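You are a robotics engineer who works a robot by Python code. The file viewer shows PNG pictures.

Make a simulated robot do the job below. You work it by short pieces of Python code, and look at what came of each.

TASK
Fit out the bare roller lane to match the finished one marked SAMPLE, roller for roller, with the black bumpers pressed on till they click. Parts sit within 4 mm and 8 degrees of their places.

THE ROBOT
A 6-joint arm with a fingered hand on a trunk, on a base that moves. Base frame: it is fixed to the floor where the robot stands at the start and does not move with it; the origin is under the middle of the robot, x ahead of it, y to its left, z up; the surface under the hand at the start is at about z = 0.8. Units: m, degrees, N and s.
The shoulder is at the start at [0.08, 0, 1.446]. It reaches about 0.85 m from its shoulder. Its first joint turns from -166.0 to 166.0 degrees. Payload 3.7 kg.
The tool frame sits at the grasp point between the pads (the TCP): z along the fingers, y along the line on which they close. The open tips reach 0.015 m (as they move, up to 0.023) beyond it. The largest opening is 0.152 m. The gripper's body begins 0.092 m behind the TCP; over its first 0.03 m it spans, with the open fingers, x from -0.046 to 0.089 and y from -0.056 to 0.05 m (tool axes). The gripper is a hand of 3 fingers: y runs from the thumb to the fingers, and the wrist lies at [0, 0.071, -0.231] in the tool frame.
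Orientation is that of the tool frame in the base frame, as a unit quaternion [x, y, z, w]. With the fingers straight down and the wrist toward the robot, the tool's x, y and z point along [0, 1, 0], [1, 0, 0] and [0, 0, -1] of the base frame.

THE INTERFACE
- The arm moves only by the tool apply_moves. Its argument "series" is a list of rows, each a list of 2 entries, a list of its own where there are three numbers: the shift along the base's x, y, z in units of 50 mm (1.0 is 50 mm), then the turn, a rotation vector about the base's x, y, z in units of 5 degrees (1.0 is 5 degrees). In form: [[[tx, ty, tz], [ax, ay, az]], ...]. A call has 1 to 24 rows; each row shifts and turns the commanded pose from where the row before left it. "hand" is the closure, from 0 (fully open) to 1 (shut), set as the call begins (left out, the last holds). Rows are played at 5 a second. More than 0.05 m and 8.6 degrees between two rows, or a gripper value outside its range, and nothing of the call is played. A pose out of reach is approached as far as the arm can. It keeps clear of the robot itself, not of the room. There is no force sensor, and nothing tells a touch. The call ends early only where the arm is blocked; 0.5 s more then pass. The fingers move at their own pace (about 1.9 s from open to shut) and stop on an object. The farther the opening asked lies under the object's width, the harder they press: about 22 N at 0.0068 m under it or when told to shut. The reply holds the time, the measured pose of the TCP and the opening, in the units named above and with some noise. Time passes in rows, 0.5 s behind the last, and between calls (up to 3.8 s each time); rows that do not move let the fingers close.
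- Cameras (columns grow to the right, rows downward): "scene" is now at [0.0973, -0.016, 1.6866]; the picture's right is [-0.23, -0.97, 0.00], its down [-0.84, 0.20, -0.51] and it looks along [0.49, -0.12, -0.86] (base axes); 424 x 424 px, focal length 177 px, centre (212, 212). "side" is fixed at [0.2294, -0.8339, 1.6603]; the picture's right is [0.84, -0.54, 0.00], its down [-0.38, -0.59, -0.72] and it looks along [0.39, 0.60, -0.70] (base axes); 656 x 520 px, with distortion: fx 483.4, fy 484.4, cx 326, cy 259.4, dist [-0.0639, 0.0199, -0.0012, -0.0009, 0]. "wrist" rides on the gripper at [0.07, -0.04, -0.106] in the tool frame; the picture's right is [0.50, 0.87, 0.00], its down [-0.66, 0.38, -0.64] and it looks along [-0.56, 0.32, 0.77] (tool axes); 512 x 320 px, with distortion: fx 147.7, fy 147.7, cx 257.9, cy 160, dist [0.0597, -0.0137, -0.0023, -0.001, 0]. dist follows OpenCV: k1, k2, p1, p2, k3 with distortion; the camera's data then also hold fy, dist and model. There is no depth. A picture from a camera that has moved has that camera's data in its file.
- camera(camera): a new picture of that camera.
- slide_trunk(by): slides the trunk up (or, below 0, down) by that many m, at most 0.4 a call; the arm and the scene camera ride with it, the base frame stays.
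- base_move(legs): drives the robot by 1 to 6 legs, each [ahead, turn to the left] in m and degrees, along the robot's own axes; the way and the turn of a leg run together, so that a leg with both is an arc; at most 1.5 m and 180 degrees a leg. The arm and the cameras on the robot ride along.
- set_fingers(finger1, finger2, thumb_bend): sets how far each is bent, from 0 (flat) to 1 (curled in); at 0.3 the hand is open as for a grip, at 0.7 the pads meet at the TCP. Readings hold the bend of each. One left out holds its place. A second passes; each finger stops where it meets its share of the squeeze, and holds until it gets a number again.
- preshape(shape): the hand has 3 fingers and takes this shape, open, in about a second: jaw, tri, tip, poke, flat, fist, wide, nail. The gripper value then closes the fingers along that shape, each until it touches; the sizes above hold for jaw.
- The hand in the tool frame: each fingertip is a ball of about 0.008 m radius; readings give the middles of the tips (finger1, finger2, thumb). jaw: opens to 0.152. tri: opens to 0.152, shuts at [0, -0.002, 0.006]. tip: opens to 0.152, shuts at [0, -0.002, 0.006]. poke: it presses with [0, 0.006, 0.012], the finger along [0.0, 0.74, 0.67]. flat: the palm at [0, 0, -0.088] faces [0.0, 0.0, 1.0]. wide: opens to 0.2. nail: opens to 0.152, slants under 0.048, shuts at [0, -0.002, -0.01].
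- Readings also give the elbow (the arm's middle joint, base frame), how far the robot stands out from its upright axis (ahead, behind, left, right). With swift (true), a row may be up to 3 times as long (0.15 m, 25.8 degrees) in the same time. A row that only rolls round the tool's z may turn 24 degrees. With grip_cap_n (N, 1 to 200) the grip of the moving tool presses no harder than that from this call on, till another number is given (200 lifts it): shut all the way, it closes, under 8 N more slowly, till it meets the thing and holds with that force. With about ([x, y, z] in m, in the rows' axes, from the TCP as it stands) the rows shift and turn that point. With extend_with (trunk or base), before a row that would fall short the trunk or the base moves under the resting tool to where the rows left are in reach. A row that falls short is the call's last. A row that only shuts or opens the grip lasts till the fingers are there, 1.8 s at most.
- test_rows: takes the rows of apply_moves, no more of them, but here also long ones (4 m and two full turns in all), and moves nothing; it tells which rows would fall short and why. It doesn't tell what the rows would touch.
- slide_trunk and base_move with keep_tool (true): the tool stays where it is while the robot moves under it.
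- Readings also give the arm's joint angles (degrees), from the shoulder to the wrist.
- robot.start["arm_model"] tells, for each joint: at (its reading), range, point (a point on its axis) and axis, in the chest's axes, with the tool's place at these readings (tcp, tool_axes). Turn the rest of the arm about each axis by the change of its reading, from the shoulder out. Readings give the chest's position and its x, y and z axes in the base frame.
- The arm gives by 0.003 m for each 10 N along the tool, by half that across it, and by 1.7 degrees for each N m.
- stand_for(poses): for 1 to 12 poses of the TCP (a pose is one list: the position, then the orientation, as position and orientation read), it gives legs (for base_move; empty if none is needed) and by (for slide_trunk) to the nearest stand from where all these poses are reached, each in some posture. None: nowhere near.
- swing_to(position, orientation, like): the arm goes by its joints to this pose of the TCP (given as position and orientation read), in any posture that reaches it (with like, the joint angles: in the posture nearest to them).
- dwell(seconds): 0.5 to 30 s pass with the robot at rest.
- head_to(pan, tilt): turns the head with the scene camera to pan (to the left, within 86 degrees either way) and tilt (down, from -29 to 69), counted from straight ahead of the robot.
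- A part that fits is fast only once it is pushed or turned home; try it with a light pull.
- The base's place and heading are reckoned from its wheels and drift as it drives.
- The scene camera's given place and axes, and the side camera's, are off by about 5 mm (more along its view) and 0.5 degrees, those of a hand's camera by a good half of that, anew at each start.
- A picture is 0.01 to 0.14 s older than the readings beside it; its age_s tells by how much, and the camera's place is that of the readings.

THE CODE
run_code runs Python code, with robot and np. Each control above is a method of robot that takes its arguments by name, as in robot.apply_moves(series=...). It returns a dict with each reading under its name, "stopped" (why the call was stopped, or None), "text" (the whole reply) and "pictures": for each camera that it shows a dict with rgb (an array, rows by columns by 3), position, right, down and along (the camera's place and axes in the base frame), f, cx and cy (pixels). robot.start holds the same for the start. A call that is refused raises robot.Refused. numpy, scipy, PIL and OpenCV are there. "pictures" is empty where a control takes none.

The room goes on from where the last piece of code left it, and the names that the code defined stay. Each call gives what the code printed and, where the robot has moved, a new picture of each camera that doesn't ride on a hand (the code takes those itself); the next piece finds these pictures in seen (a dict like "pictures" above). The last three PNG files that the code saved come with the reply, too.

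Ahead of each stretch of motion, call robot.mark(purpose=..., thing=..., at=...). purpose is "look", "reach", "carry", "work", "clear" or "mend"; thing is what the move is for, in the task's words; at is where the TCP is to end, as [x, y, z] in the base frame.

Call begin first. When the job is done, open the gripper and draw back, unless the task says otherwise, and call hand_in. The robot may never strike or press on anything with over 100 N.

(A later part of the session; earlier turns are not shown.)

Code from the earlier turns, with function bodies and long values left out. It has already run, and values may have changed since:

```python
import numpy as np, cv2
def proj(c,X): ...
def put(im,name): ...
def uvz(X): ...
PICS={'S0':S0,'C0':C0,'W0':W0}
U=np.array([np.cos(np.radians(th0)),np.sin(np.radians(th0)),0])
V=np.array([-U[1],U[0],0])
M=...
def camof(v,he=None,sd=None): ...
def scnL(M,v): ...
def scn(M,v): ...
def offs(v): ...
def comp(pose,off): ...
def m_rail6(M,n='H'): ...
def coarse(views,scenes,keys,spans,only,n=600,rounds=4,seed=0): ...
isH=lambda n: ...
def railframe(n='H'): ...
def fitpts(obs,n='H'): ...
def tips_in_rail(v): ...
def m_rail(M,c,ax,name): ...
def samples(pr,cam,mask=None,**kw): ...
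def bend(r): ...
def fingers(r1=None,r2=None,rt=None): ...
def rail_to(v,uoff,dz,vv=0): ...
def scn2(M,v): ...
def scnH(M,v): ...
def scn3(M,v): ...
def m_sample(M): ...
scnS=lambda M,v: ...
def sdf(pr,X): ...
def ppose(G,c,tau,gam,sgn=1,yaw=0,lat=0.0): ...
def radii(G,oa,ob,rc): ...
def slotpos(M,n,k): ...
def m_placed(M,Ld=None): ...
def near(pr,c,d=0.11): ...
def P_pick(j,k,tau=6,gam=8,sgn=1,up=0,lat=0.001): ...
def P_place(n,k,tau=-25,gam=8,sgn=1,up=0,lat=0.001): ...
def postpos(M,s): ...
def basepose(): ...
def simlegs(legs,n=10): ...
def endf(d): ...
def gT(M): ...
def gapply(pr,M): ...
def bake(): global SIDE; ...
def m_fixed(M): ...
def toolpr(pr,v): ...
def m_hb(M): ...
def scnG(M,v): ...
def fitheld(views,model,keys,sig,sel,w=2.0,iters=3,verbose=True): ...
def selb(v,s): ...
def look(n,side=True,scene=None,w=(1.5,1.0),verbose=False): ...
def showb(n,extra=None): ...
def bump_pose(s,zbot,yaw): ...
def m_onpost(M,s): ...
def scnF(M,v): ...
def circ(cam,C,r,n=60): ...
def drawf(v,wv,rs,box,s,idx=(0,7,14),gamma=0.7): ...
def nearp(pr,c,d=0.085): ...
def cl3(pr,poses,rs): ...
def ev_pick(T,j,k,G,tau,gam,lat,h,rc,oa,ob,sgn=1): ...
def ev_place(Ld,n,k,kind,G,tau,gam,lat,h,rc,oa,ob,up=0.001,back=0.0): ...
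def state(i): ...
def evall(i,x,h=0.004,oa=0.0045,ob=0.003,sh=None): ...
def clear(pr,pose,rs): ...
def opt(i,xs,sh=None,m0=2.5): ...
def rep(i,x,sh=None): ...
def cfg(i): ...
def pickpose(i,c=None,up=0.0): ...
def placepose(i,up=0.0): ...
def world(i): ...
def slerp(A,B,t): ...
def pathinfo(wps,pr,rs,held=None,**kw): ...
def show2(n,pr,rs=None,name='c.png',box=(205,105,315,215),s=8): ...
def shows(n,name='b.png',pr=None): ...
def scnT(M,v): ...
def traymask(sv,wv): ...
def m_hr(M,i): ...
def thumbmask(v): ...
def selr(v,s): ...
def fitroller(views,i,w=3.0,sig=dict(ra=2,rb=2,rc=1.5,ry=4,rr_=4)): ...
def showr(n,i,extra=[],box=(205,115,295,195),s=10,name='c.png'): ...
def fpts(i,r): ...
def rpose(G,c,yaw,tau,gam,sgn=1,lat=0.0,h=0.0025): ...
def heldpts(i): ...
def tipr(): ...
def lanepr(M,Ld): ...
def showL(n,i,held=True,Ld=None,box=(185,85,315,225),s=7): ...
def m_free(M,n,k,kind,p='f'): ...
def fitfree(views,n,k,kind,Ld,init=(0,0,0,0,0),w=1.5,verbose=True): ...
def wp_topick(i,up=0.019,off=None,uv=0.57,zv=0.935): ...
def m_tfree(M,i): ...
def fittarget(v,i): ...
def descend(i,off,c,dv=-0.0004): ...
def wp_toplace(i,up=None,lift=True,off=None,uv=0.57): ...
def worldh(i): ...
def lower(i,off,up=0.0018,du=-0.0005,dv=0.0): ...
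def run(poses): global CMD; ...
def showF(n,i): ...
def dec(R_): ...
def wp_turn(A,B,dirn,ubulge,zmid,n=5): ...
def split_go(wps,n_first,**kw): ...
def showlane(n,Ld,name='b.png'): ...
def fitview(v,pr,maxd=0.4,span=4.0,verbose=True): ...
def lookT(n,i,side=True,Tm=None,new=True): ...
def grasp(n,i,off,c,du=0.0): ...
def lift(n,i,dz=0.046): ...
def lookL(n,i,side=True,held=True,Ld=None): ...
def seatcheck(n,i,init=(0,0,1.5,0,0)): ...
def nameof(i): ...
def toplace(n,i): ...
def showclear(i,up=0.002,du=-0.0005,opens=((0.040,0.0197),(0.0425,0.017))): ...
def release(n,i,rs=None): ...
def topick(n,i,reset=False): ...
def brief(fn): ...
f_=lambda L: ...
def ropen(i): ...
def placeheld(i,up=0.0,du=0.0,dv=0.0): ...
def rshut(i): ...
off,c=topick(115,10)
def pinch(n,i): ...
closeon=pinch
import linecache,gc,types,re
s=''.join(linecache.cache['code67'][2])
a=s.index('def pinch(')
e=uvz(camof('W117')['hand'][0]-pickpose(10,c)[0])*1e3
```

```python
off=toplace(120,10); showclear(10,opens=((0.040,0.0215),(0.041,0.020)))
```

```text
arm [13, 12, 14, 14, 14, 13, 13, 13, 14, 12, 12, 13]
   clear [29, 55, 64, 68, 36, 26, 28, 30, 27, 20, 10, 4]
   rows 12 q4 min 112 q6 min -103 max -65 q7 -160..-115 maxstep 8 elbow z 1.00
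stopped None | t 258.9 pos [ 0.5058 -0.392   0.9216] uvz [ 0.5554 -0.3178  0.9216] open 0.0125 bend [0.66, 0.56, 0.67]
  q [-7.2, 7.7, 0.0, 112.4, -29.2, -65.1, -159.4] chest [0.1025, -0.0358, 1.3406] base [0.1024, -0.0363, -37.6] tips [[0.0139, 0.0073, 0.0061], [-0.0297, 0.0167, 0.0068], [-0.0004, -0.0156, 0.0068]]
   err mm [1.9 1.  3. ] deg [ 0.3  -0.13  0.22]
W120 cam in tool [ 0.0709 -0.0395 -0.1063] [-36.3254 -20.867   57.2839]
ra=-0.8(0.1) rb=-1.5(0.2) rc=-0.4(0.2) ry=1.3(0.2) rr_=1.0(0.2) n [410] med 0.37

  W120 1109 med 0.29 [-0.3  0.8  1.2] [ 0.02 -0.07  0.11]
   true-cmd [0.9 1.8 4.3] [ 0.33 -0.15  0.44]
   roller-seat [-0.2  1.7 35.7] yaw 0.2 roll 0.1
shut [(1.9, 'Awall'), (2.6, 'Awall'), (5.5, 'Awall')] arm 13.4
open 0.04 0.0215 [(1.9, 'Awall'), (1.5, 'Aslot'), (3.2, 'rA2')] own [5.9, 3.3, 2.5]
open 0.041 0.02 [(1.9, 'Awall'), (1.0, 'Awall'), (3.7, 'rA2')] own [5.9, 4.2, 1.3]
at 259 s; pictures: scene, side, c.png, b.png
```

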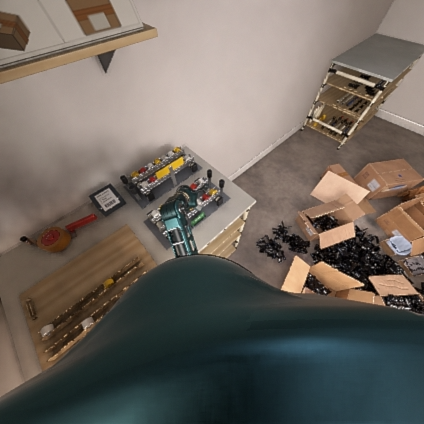

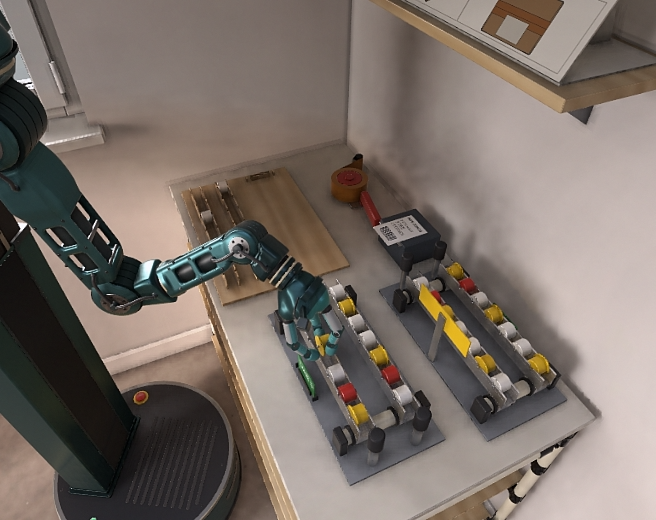

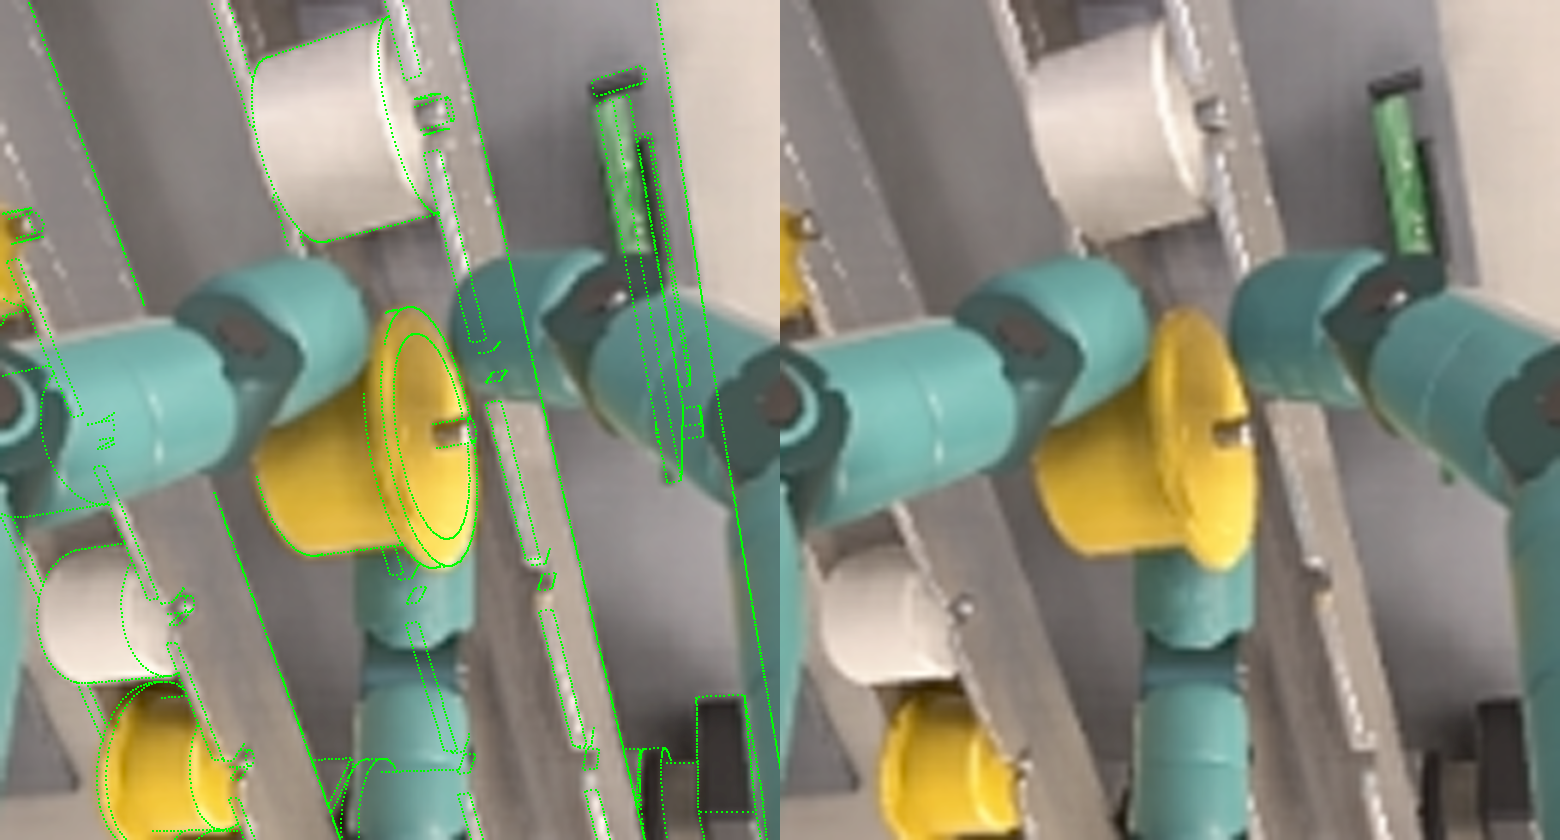

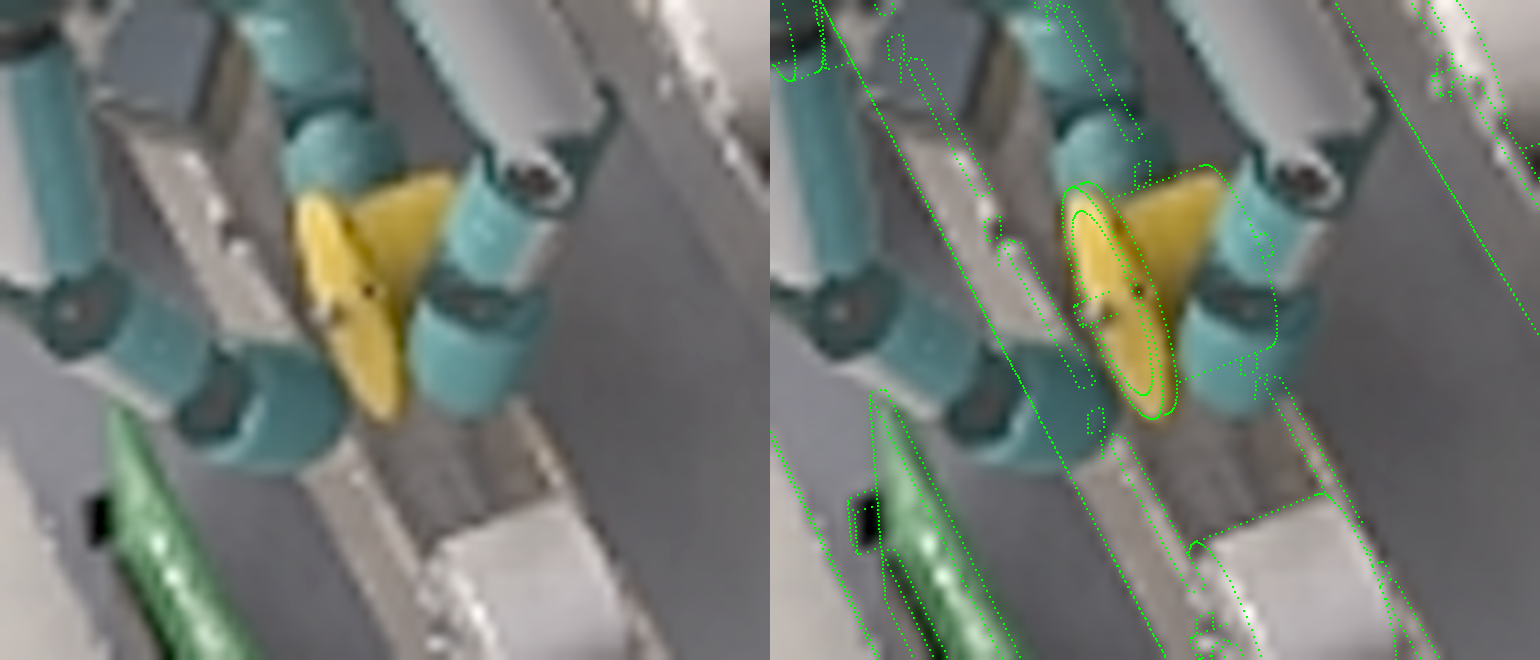

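```python
lower(10,off,du=-0.0004,up=0.0016,dv=-0.0003); f=seatcheck(121,10); print(f)
```

```text
move [ -0.2  -1.9 -33.9] arm 13.3 [(1.4, 'Awall'), (2.1, 'Awall'), (5.4, 'rA2')] [(1.4, 'Awall'), (0.5, 'Awall'), (3.0, 'rA2')]
stopped None | t 260.3 pos [ 0.5053 -0.3941  0.8867] uvz [ 0.5552 -0.3199  0.8867] open 0.0125 bend [0.66, 0.56, 0.67]
  q [-7.3, 5.6, 0.0, 106.8, -32.3, -58.3, -154.5] chest [0.1028, -0.0357, 1.3407] base [0.1024, -0.0363, -37.6] tips [[0.0139, 0.0073, 0.0061], [-0.0297, 0.0167, 0.0068], [-0.0004, -0.0156, 0.0068]]
   err mm [1.9 0.8 2. ]
W121 cam in tool [ 0.0704 -0.0393 -0.1092] [-36.3624 -20.9582  57.4016]

  W121 1002 med 0.27 [-1.2  0.3  1.1] [-0.08 -0.15  0.1 ]
   true-cmd [0.1 1.9 4.5] [-0.06 -0.14  0.19]
fdu=0.5(0.5) fdv=1.1(0.5) fdz=-0.6(1.0) fyw=0.5(0.7) frl=2.2(0.9)
  W121 218 med 0.25 [-1.2  0.3  1.1] [-0.08 -0.15  0.1 ]
[ 0.5128  1.0826 -0.638   0.4979  2.1778]
at 260 s; pictures: scene, side, c.png, b.png
```

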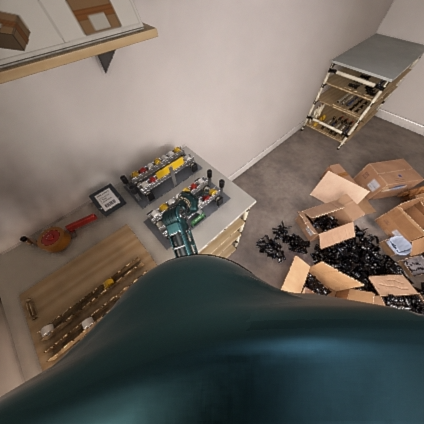

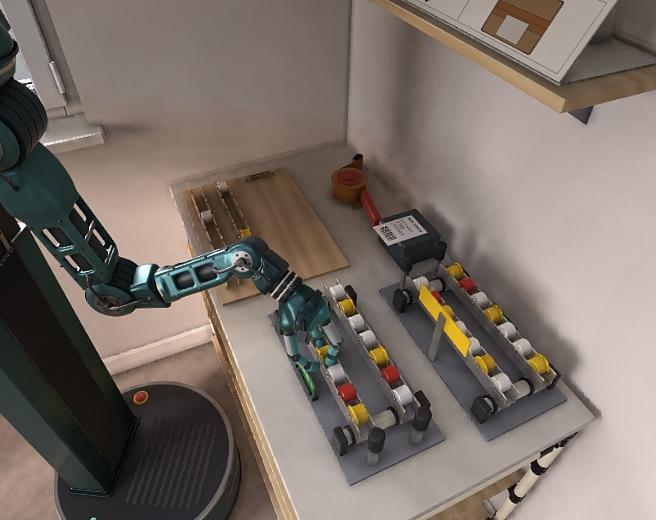

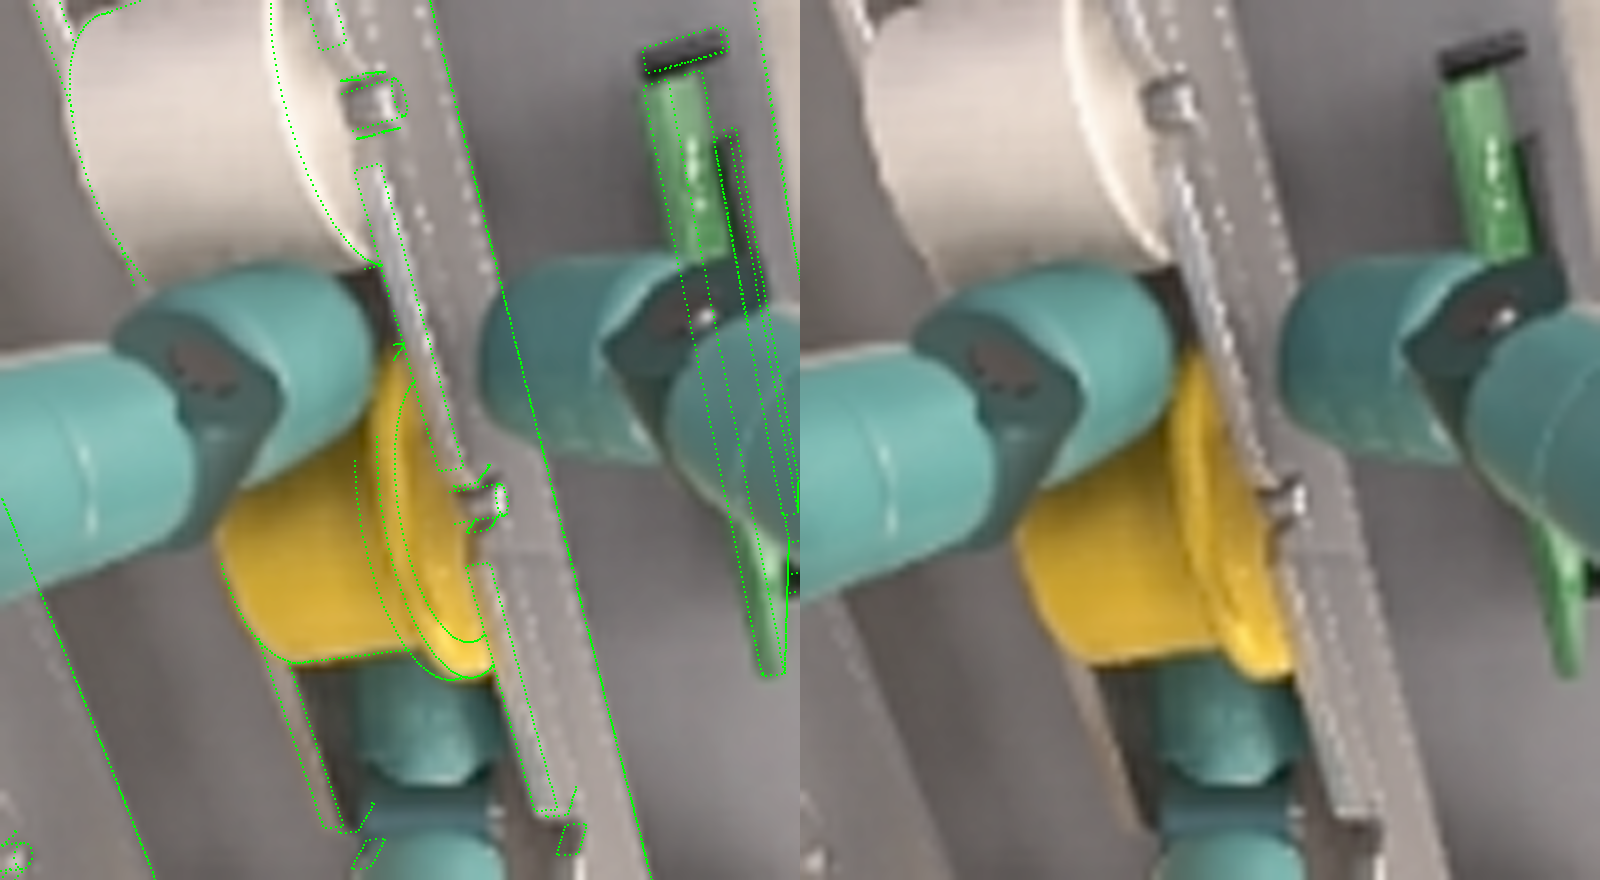

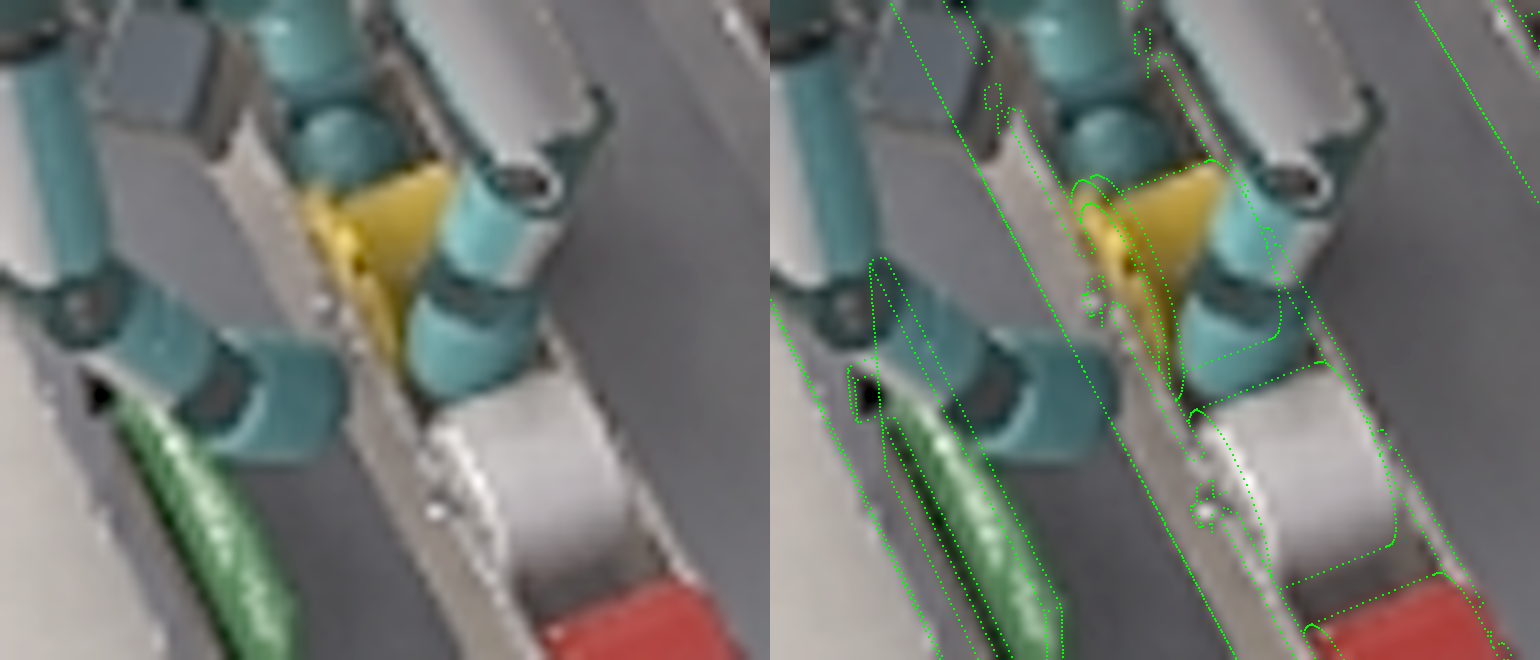

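```python
release(122,10,rs=(0.0165,0.0393,0.0195)); print(np.round(np.array(tipr())*1e3,1))
```

```text
stopped None | t 261.6 pos [ 0.5046 -0.3917  0.8872] uvz [ 0.5542 -0.3177  0.8872] open 0.0181 bend [0.65, 0.53, 0.64]
  q [-7.4, 5.5, 0.0, 107.0, -32.3, -58.3, -154.5] chest [0.103, -0.0358, 1.3409] base [0.1024, -0.0363, -37.6] tips [[0.0149, 0.0091, 0.0059], [-0.0357, 0.0209, 0.0074], [-0.0004, -0.0208, 0.0073]]
W122 cam in tool [ 0.071  -0.0412 -0.1072] [-36.3884 -20.8624  57.4812]

  W122 1005 med 0.34 [-0.7  0.5  1.4] [-0.07 -0.19  0.08]
   true-cmd [-0.   3.2  4.7] [-0.19 -0.3   0.26]
fdu=2.0(0.6) fdv=1.4(0.4) fdz=-3.0(0.9) fyw=0.1(0.7) frl=0.5(1.0)
  W122 243 med 0.25 [-0.7  0.5  1.4] [-0.07 -0.19  0.08]
   own clearance [7.1 5.3 1.2]
[17.5 41.4 20.8]
at 262 s; pictures: scene, side, a.png, b.png
```

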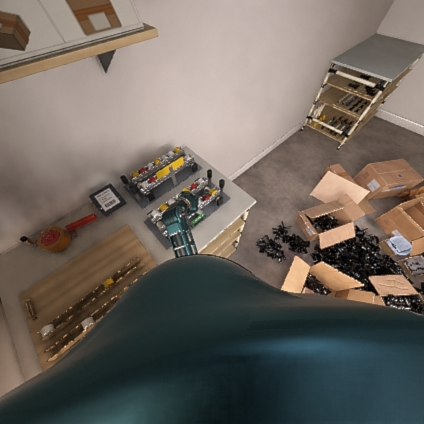

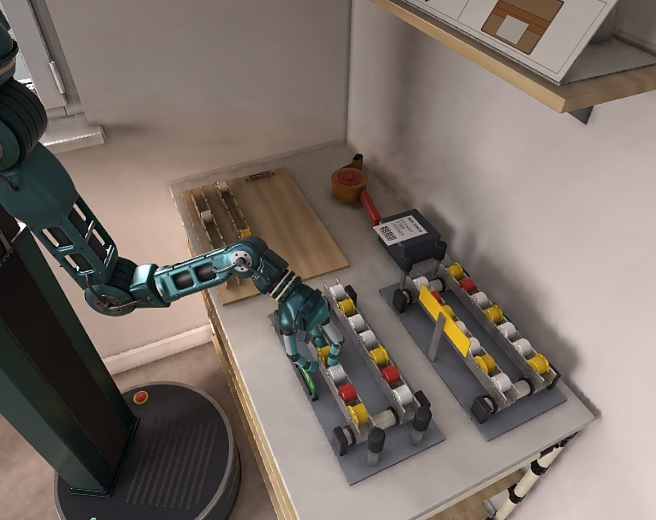

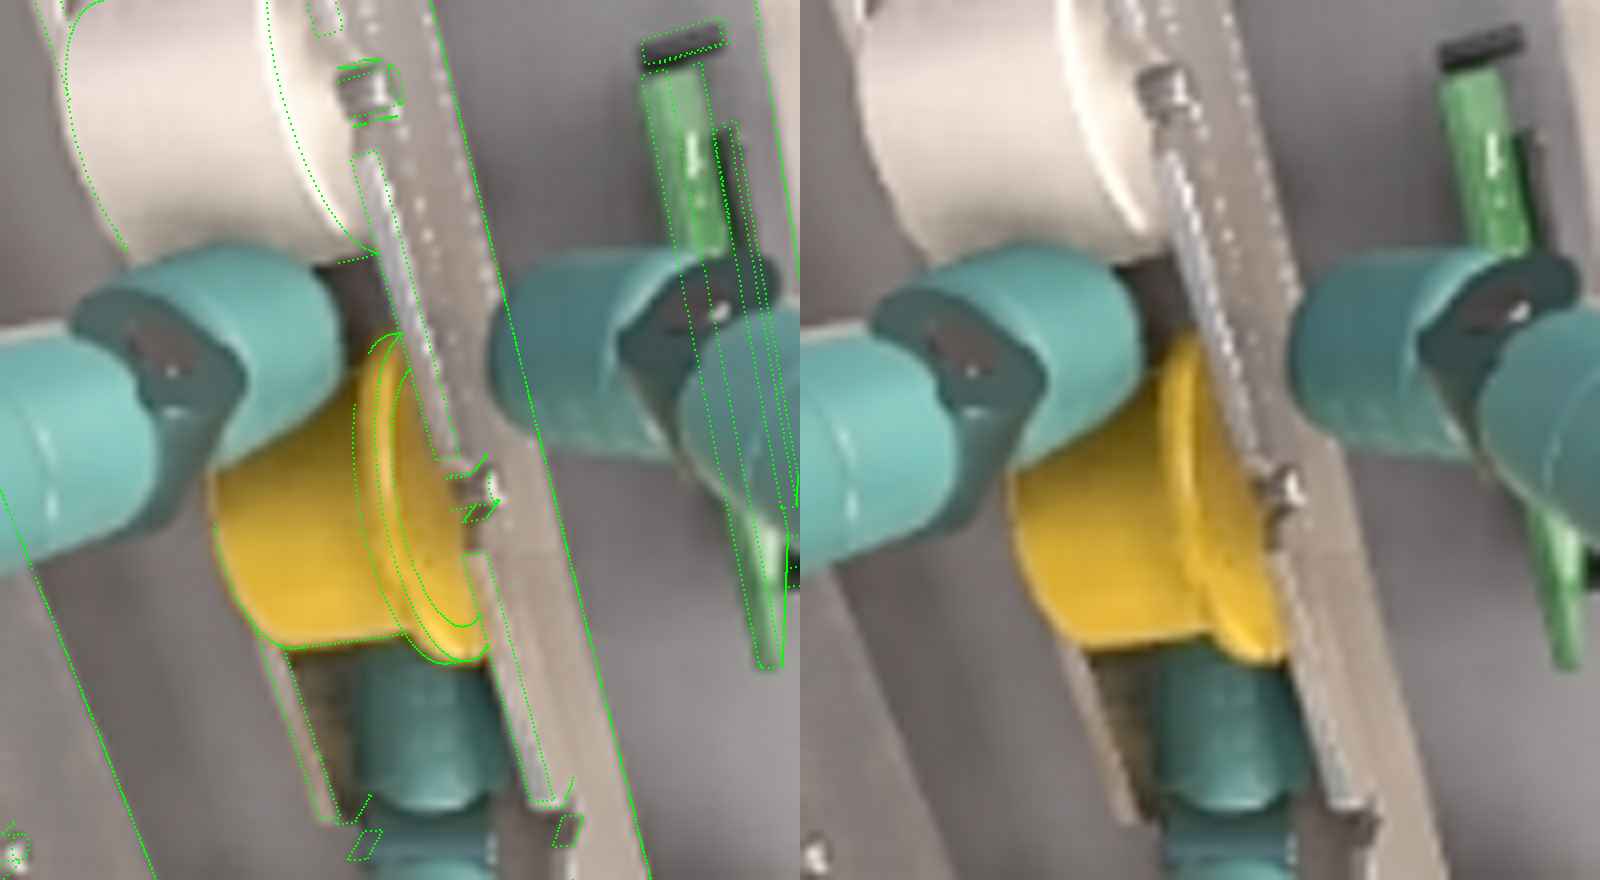

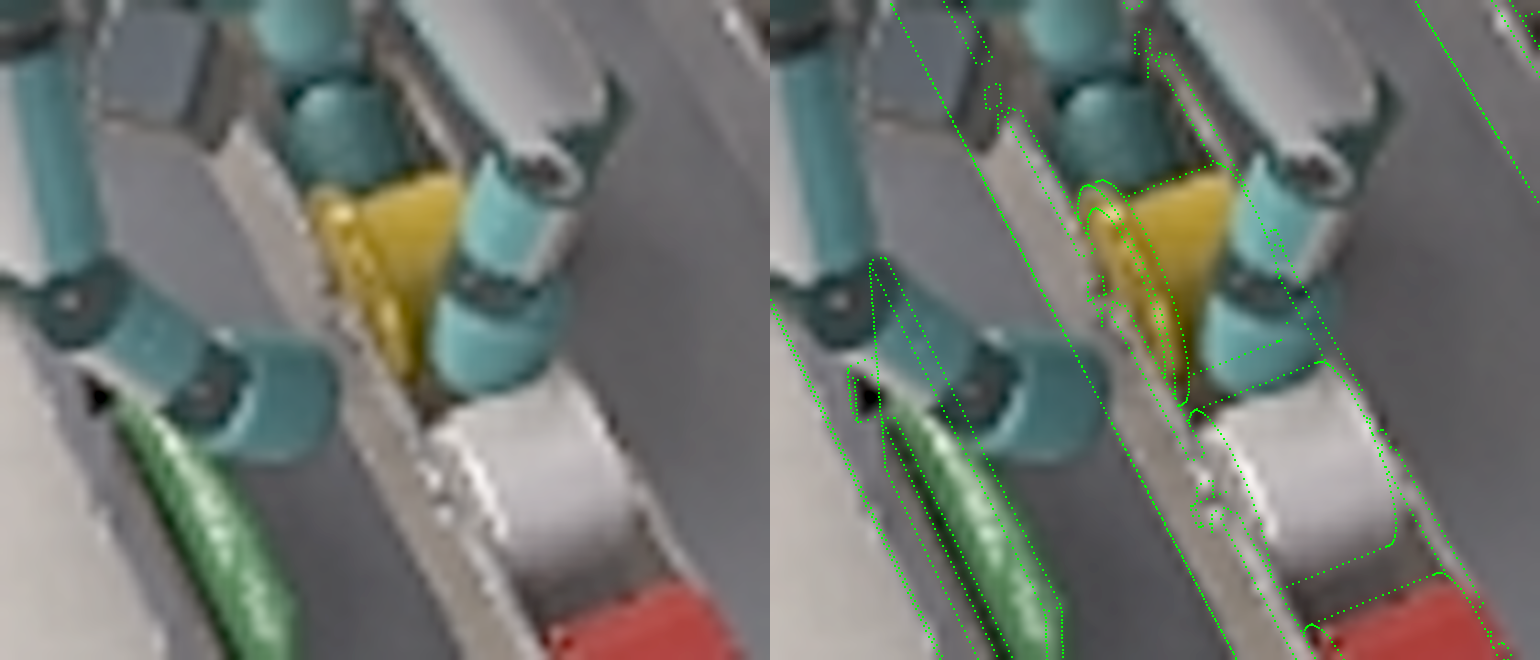

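```python
off,c=topick(123,11)
```

```text
arm [14, 14, 14, 14, 13, 13, 13, 13, 13, 10, 7, 5, 4, 3, 3, 4, 5]
   clear [2, 13, 32, 36, 32, 40, 46, 68, 64, 61, 46, 48, 45, 33, 20, 10, 5]
   rows 17 q4 min 87 q6 min -112 max -59 q7 -158..-84 maxstep 8 elbow z 1.00
stopped None | t 265.5 pos [0.4955 0.1805 0.8574] uvz [0.4656 0.2477 0.8574] open 0.0174 bend [0.65, 0.53, 0.63]
  q [-89.8, 20.5, 0.0, 86.9, -47.6, -109.7, -83.7] chest [0.103, -0.0378, 1.3421] base [0.1024, -0.0363, -37.6] tips [[0.0149, 0.0091, 0.0059], [-0.0357, 0.0209, 0.0074], [0.0006, -0.0201, 0.006]]
   err mm [0.3 1.4 1.9] deg [ 0.18 -0.02 -0.1 ]
W123 cam in tool [ 0.0707 -0.0399 -0.1067] [-36.2786 -20.9696  57.3224]

  W123 817 med 0.22 [-0.1 -0.8  0.6] [ 0.01 -0.02  0.28]
   true-cmd [-0.2  0.5  2.7] [ 0.19 -0.08  0.25]
   true-wanted [ 0.8  2.1 18.7] [ 0.19 -0.08  0.25]
fdu=0.5(0.2) fdv=0.1(0.2) fyw=0.2(0.9)
  W123 113 med 0.13 [-0.1 -0.8  0.6] [ 0.01 -0.02  0.28]
   open radii [17.5 41.4 20.1] clear [(3.8, 'twall:0'), (3.9, 'twall:2'), (1.6, 't04:0')]
at 265 s; pictures: scene, side, c.png, b.png
```

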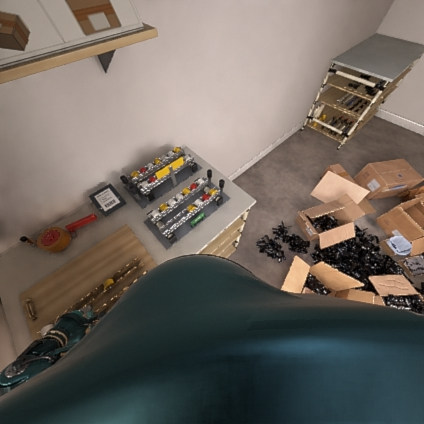

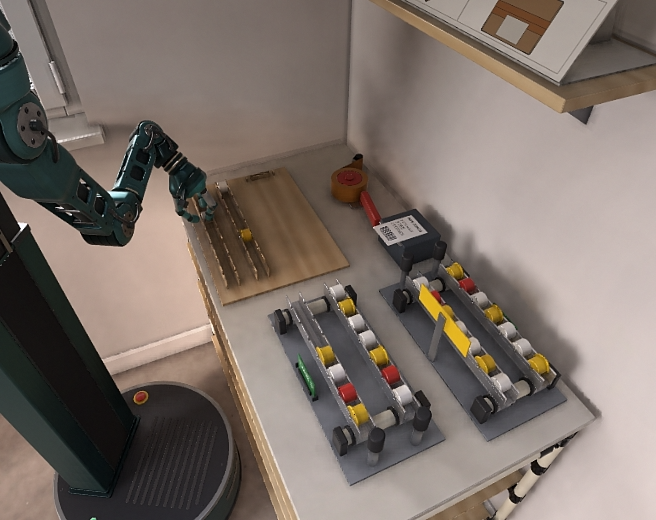

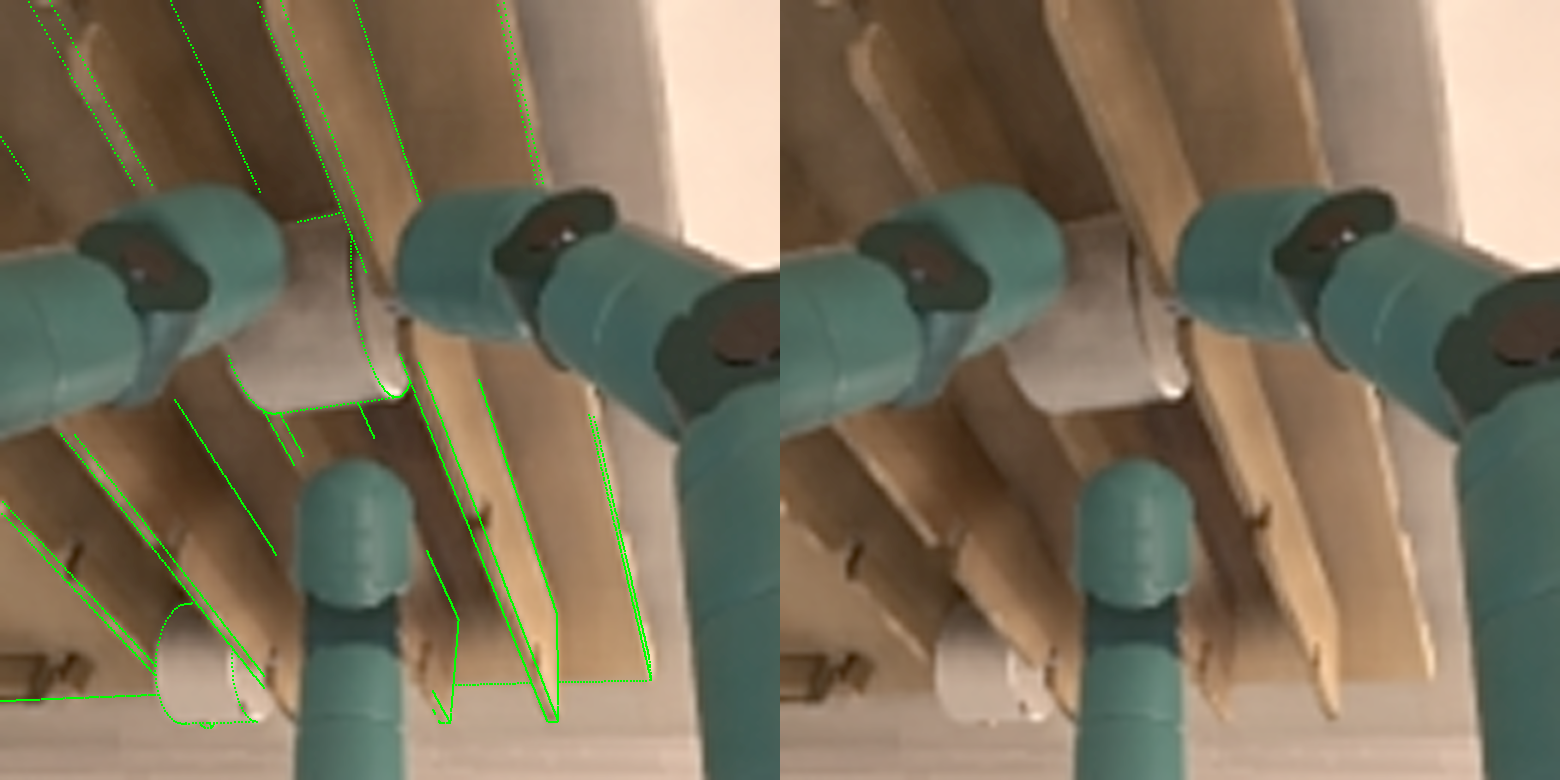

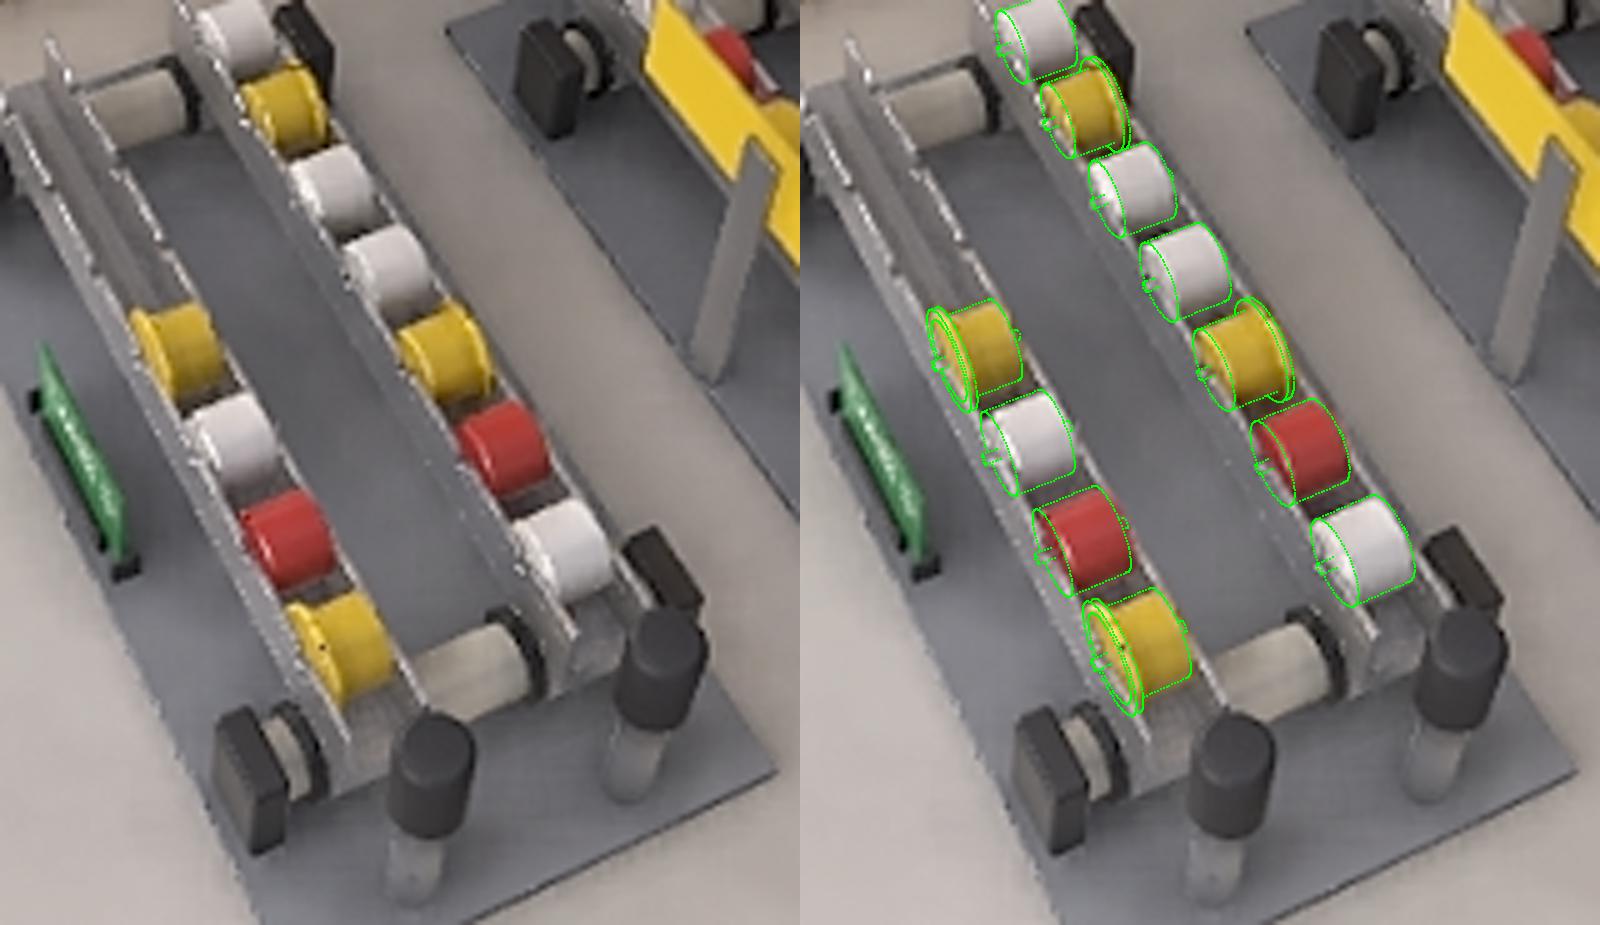

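```python
print([k for k in PICS if k.startswith('S')][-16:])
def diffs(a,b,box=(262,270,452,490),s=4):
    x0,y0,x1,y1=box; A=PICS[a]['rgb'][y0:y1,x0:x1].astype(float); B=PICS[b]['rgb'][y0:y1,x0:x1].astype(float)
    return cv2.resize(np.clip(128+2*(B-A*B.mean()/A.mean()),0,255).astype(np.uint8),None,fx=s,fy=s,interpolation=cv2.INTER_CUBIC)
put(np.hstack([diffs('S93','S115'),diffs('S115','S123')]),'a.png')
brief(railframe); print({k:round(float(v),2) for k,v in M.items() if k[0] in 'AB'})
```

```text
['S106', 'S107', 'S108', 'S109', 'S110', 'S112', 'S113', 'S114', 'S115', 'S116', 'S117', 'S118', 'S120', 'S121', 'S122', 'S123']
railframe (n='H') Ro from_rotvec np radians U M n ru + [] * V M n rv + [] * + Z M n yaw + [] * + () () as_matrix () ->Rr; xyz M n u + [] M n v + [] M n z + [] () 0.001 * axes 0 () Rr T @ ret

{'Br': 14.01, 'Bh': 36.8, 'Au': 566.59, 'Av': -310.8, 'Az': 883.6, 'Aru': 0.0, 'Arv': 0.0, 'Ayaw': -0.31, 'Bu': 657.64, 'Bv': -312.13, 'Bz': 883.6, 'Bru': 0.0, 'Brv': 0.0, 'Byaw': -0.35}
at 265 s; pictures: a.png
```

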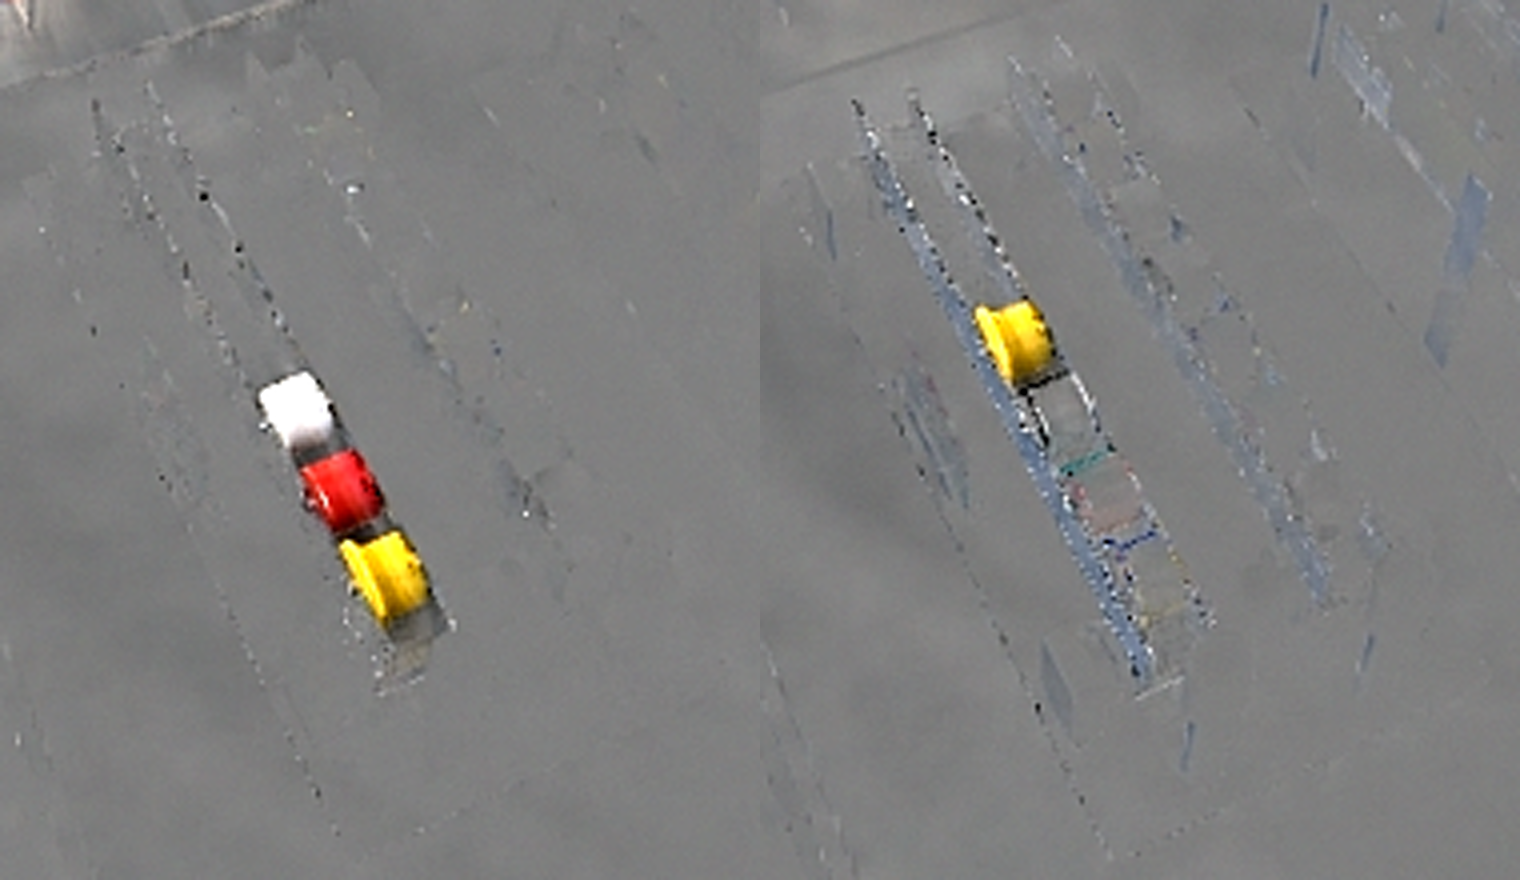

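```python
def shift2(a,b,box):
    x0,y0,x1,y1=box; g=lambda k:cv2.GaussianBlur(PICS[k]['rgb'].astype(np.float32),(0,0),0.8)
    A=g(a);B=g(b); A=np.dstack([A[...,0]-A[...,2],A[...,1]-A[...,2],A[...,0]*0.3]);B=np.dstack([B[...,0]-B[...,2],B[...,1]-B[...,2],B[...,0]*0.3])
    def res(p):
        W_=cv2.warpAffine(B,np.float32([[1,0,p[0]],[0,1,p[1]]]),(B.shape[1],B.shape[0]),flags=cv2.INTER_CUBIC|cv2.WARP_INVERSE_MAP)
        return (W_[y0:y1,x0:x1]*p[2]-A[y0:y1,x0:x1]).ravel()
    best=min(((np.sum(res([x,y,1])**2),x,y) for x in np.arange(-1,1.01,0.0625) for y in np.arange(-1,1.01,0.0625)))
    return np.array(best[1:])
cS=camof('S123'); p0=slotpos(M,'A',1)[0]; J=np.array([(proj(cS,np.array([p0+d*0.001]))[0]-proj(cS,np.array([p0]))[0]) for d in (U,V)]).T
for a,b in (('S108','S115'),('S115','S120'),('S120','S121'),('S121','S122'),('S122','S123'),('S115','S123')):
    s=shift2(a,b,(336,384,372,426)); print(a,b,s,'-> du,dv mm',np.linalg.solve(J,s).round(2))
```

```text
S108 S115 [0.     0.0625] -> du,dv mm [-0.06 -0.11]
S115 S120 [0.0625 0.125 ] -> du,dv mm [-0.01 -0.28]
S120 S121 [0. 0.] -> du,dv mm [ 0. -0.]
S121 S122 [0.1875 0.1875] -> du,dv mm [ 0.14 -0.49]
S122 S123 [ 0.    -0.125] -> du,dv mm [0.12 0.23]
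S115 S123 [0.25 0.25] -> du,dv mm [ 0.18 -0.65]
at 265 s; pictures: none, as the robot has not moved
```

```python
grasp(124,11,off,c+V*0.0001)
```

```text
rows 3 q4 min 83 q6 min -109 max -107 q7 -83..-81 maxstep 2 elbow z 1.03
stopped None | t 266.4 pos [0.4954 0.1779 0.8397] uvz [0.4658 0.2451 0.8397] open 0.0174 bend [0.65, 0.53, 0.63]
  q [-89.6, 19.7, 0.0, 84.1, -46.7, -107.0, -81.0] chest [0.103, -0.0376, 1.342] base [0.1024, -0.0363, -37.6] tips [[0.0149, 0.0091, 0.0059], [-0.0357, 0.0209, 0.0074], [0.0006, -0.0201, 0.006]]
   err mm [0.9 0.5 2.9] deg [ 0.41 -0.2   0.27]
W124 cam in tool [ 0.0699 -0.0402 -0.1068] [-36.2903 -20.9591  57.4531]

  W124 887 med 0.23 [-0.5 -0.8 -0.8] [0.01 0.02 0.28]
   true-cmd [ 0.5 -0.3  2.5] [ 0.45 -0.19  0.54]
   true-wanted [ 1.1 -0.4 -0.2] [ 0.25 -0.11  0.29]
   vs roller [ 0.7 -0.6 -0.2]
stopped None | t 267.6 pos [0.4962 0.1805 0.8384] uvz [0.4663 0.2478 0.8384] open 0.0138 bend [0.65, 0.56, 0.67]
  q [-89.6, 19.7, 0.0, 84.1, -46.7, -107.0, -81.0] chest [0.103, -0.0375, 1.3421] base [0.1024, -0.0363, -37.6] tips [[0.0149, 0.0091, 0.0059], [-0.0298, 0.0181, 0.0065], [0.0003, -0.0157, 0.0071]]
   radii [17.5 34.9 15.7]
W125 cam in tool [ 0.0712 -0.0419 -0.1086] [-36.3448 -21.0044  57.4189]
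at 268 s; pictures: scene, side, c.png, a.png
```

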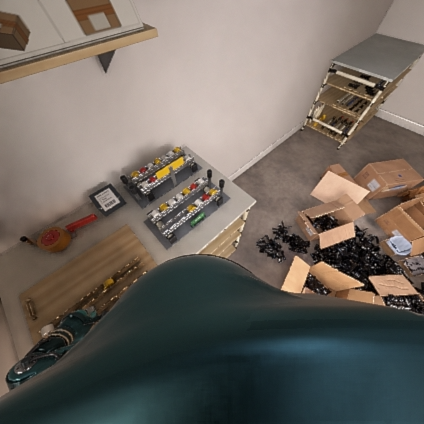

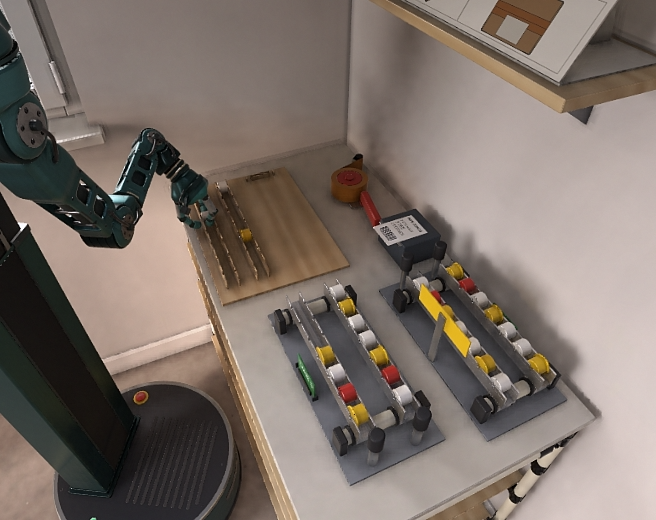

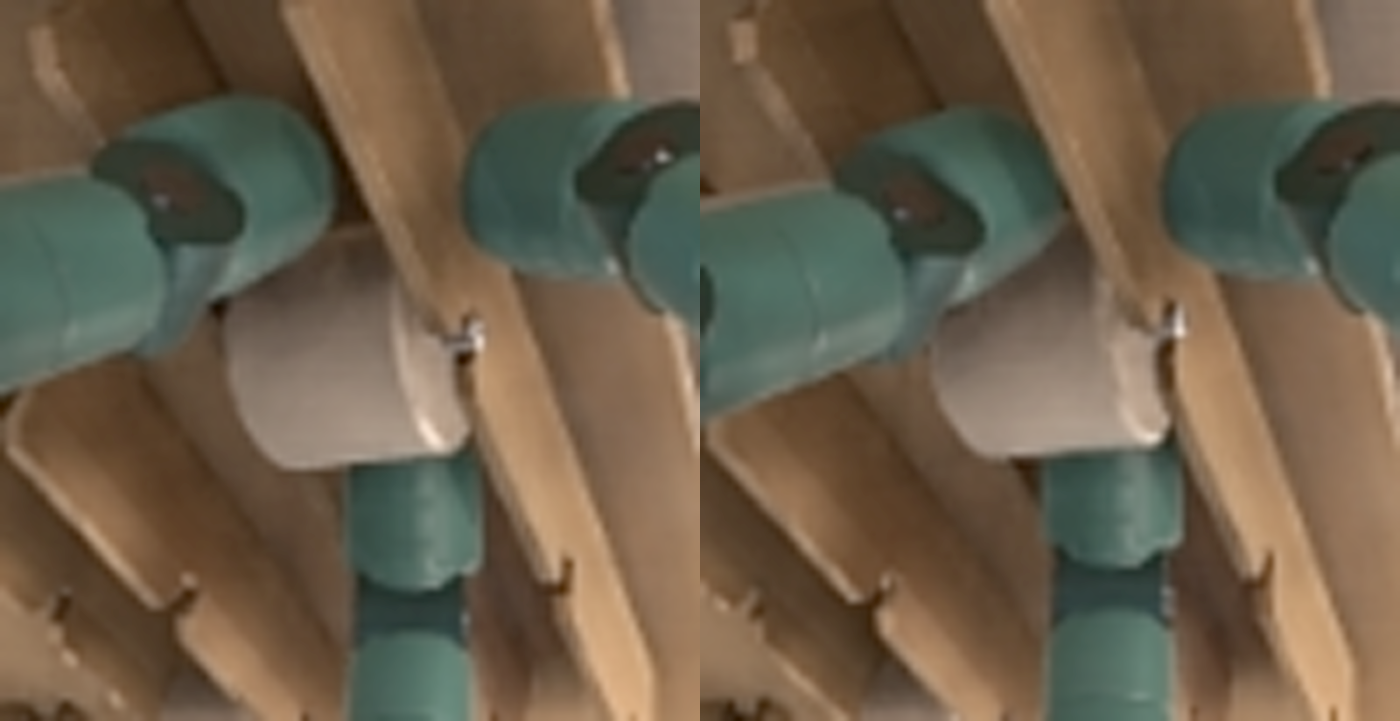

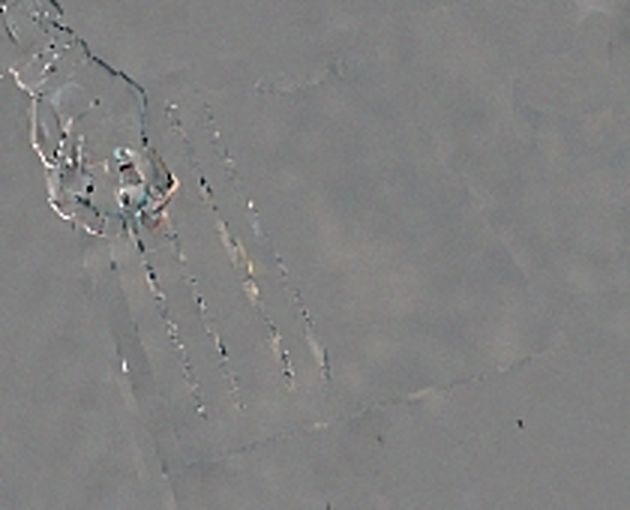

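```python
lift(126,11); showclear(11,opens=((0.040,0.0215),(0.041,0.020)))
```

```text
rows 4 q4 min 84 q6 min -113 max -108 q7 -88..-81 maxstep 4 elbow z 1.03
stopped None | t 268.8 pos [0.4947 0.1787 0.8857] uvz [0.465  0.2458 0.8857] open 0.0139 bend [0.65, 0.56, 0.67]
  q [-89.6, 21.0, 0.0, 92.4, -49.3, -113.4, -88.6] chest [0.1032, -0.0374, 1.342] base [0.1024, -0.0363, -37.6] tips [[0.0149, 0.0091, 0.0059], [-0.0298, 0.0169, 0.0053], [0.0003, -0.0157, 0.0071]]
   err mm [0.1 1.2 2.9] deg [ 0.41 -0.2   0.27]
W126 cam in tool [ 0.0708 -0.0421 -0.1054] [-36.2986 -20.8742  57.3978]
ra=-2.1(0.2) rb=-1.2(0.3) rc=-0.6(0.4) ry=-1.6(0.3) rr_=-0.3(0.3) n [252] med 0.49
   radii [17.5 34.3 15.7]
shut [(2.3, 'Awall'), (3.6, 'Awall'), (5.5, 'rA3')] arm 13.0
open 0.04 0.0215 [(2.3, 'Awall'), (2.7, 'Aslot'), (3.2, 'rA3')] own [6.9, 3.2, 2.5]
open 0.041 0.02 [(2.3, 'Awall'), (2.3, 'Awall'), (3.7, 'rA3')] own [6.9, 4.1, 1.4]
at 269 s; pictures: scene, side, a.png
```

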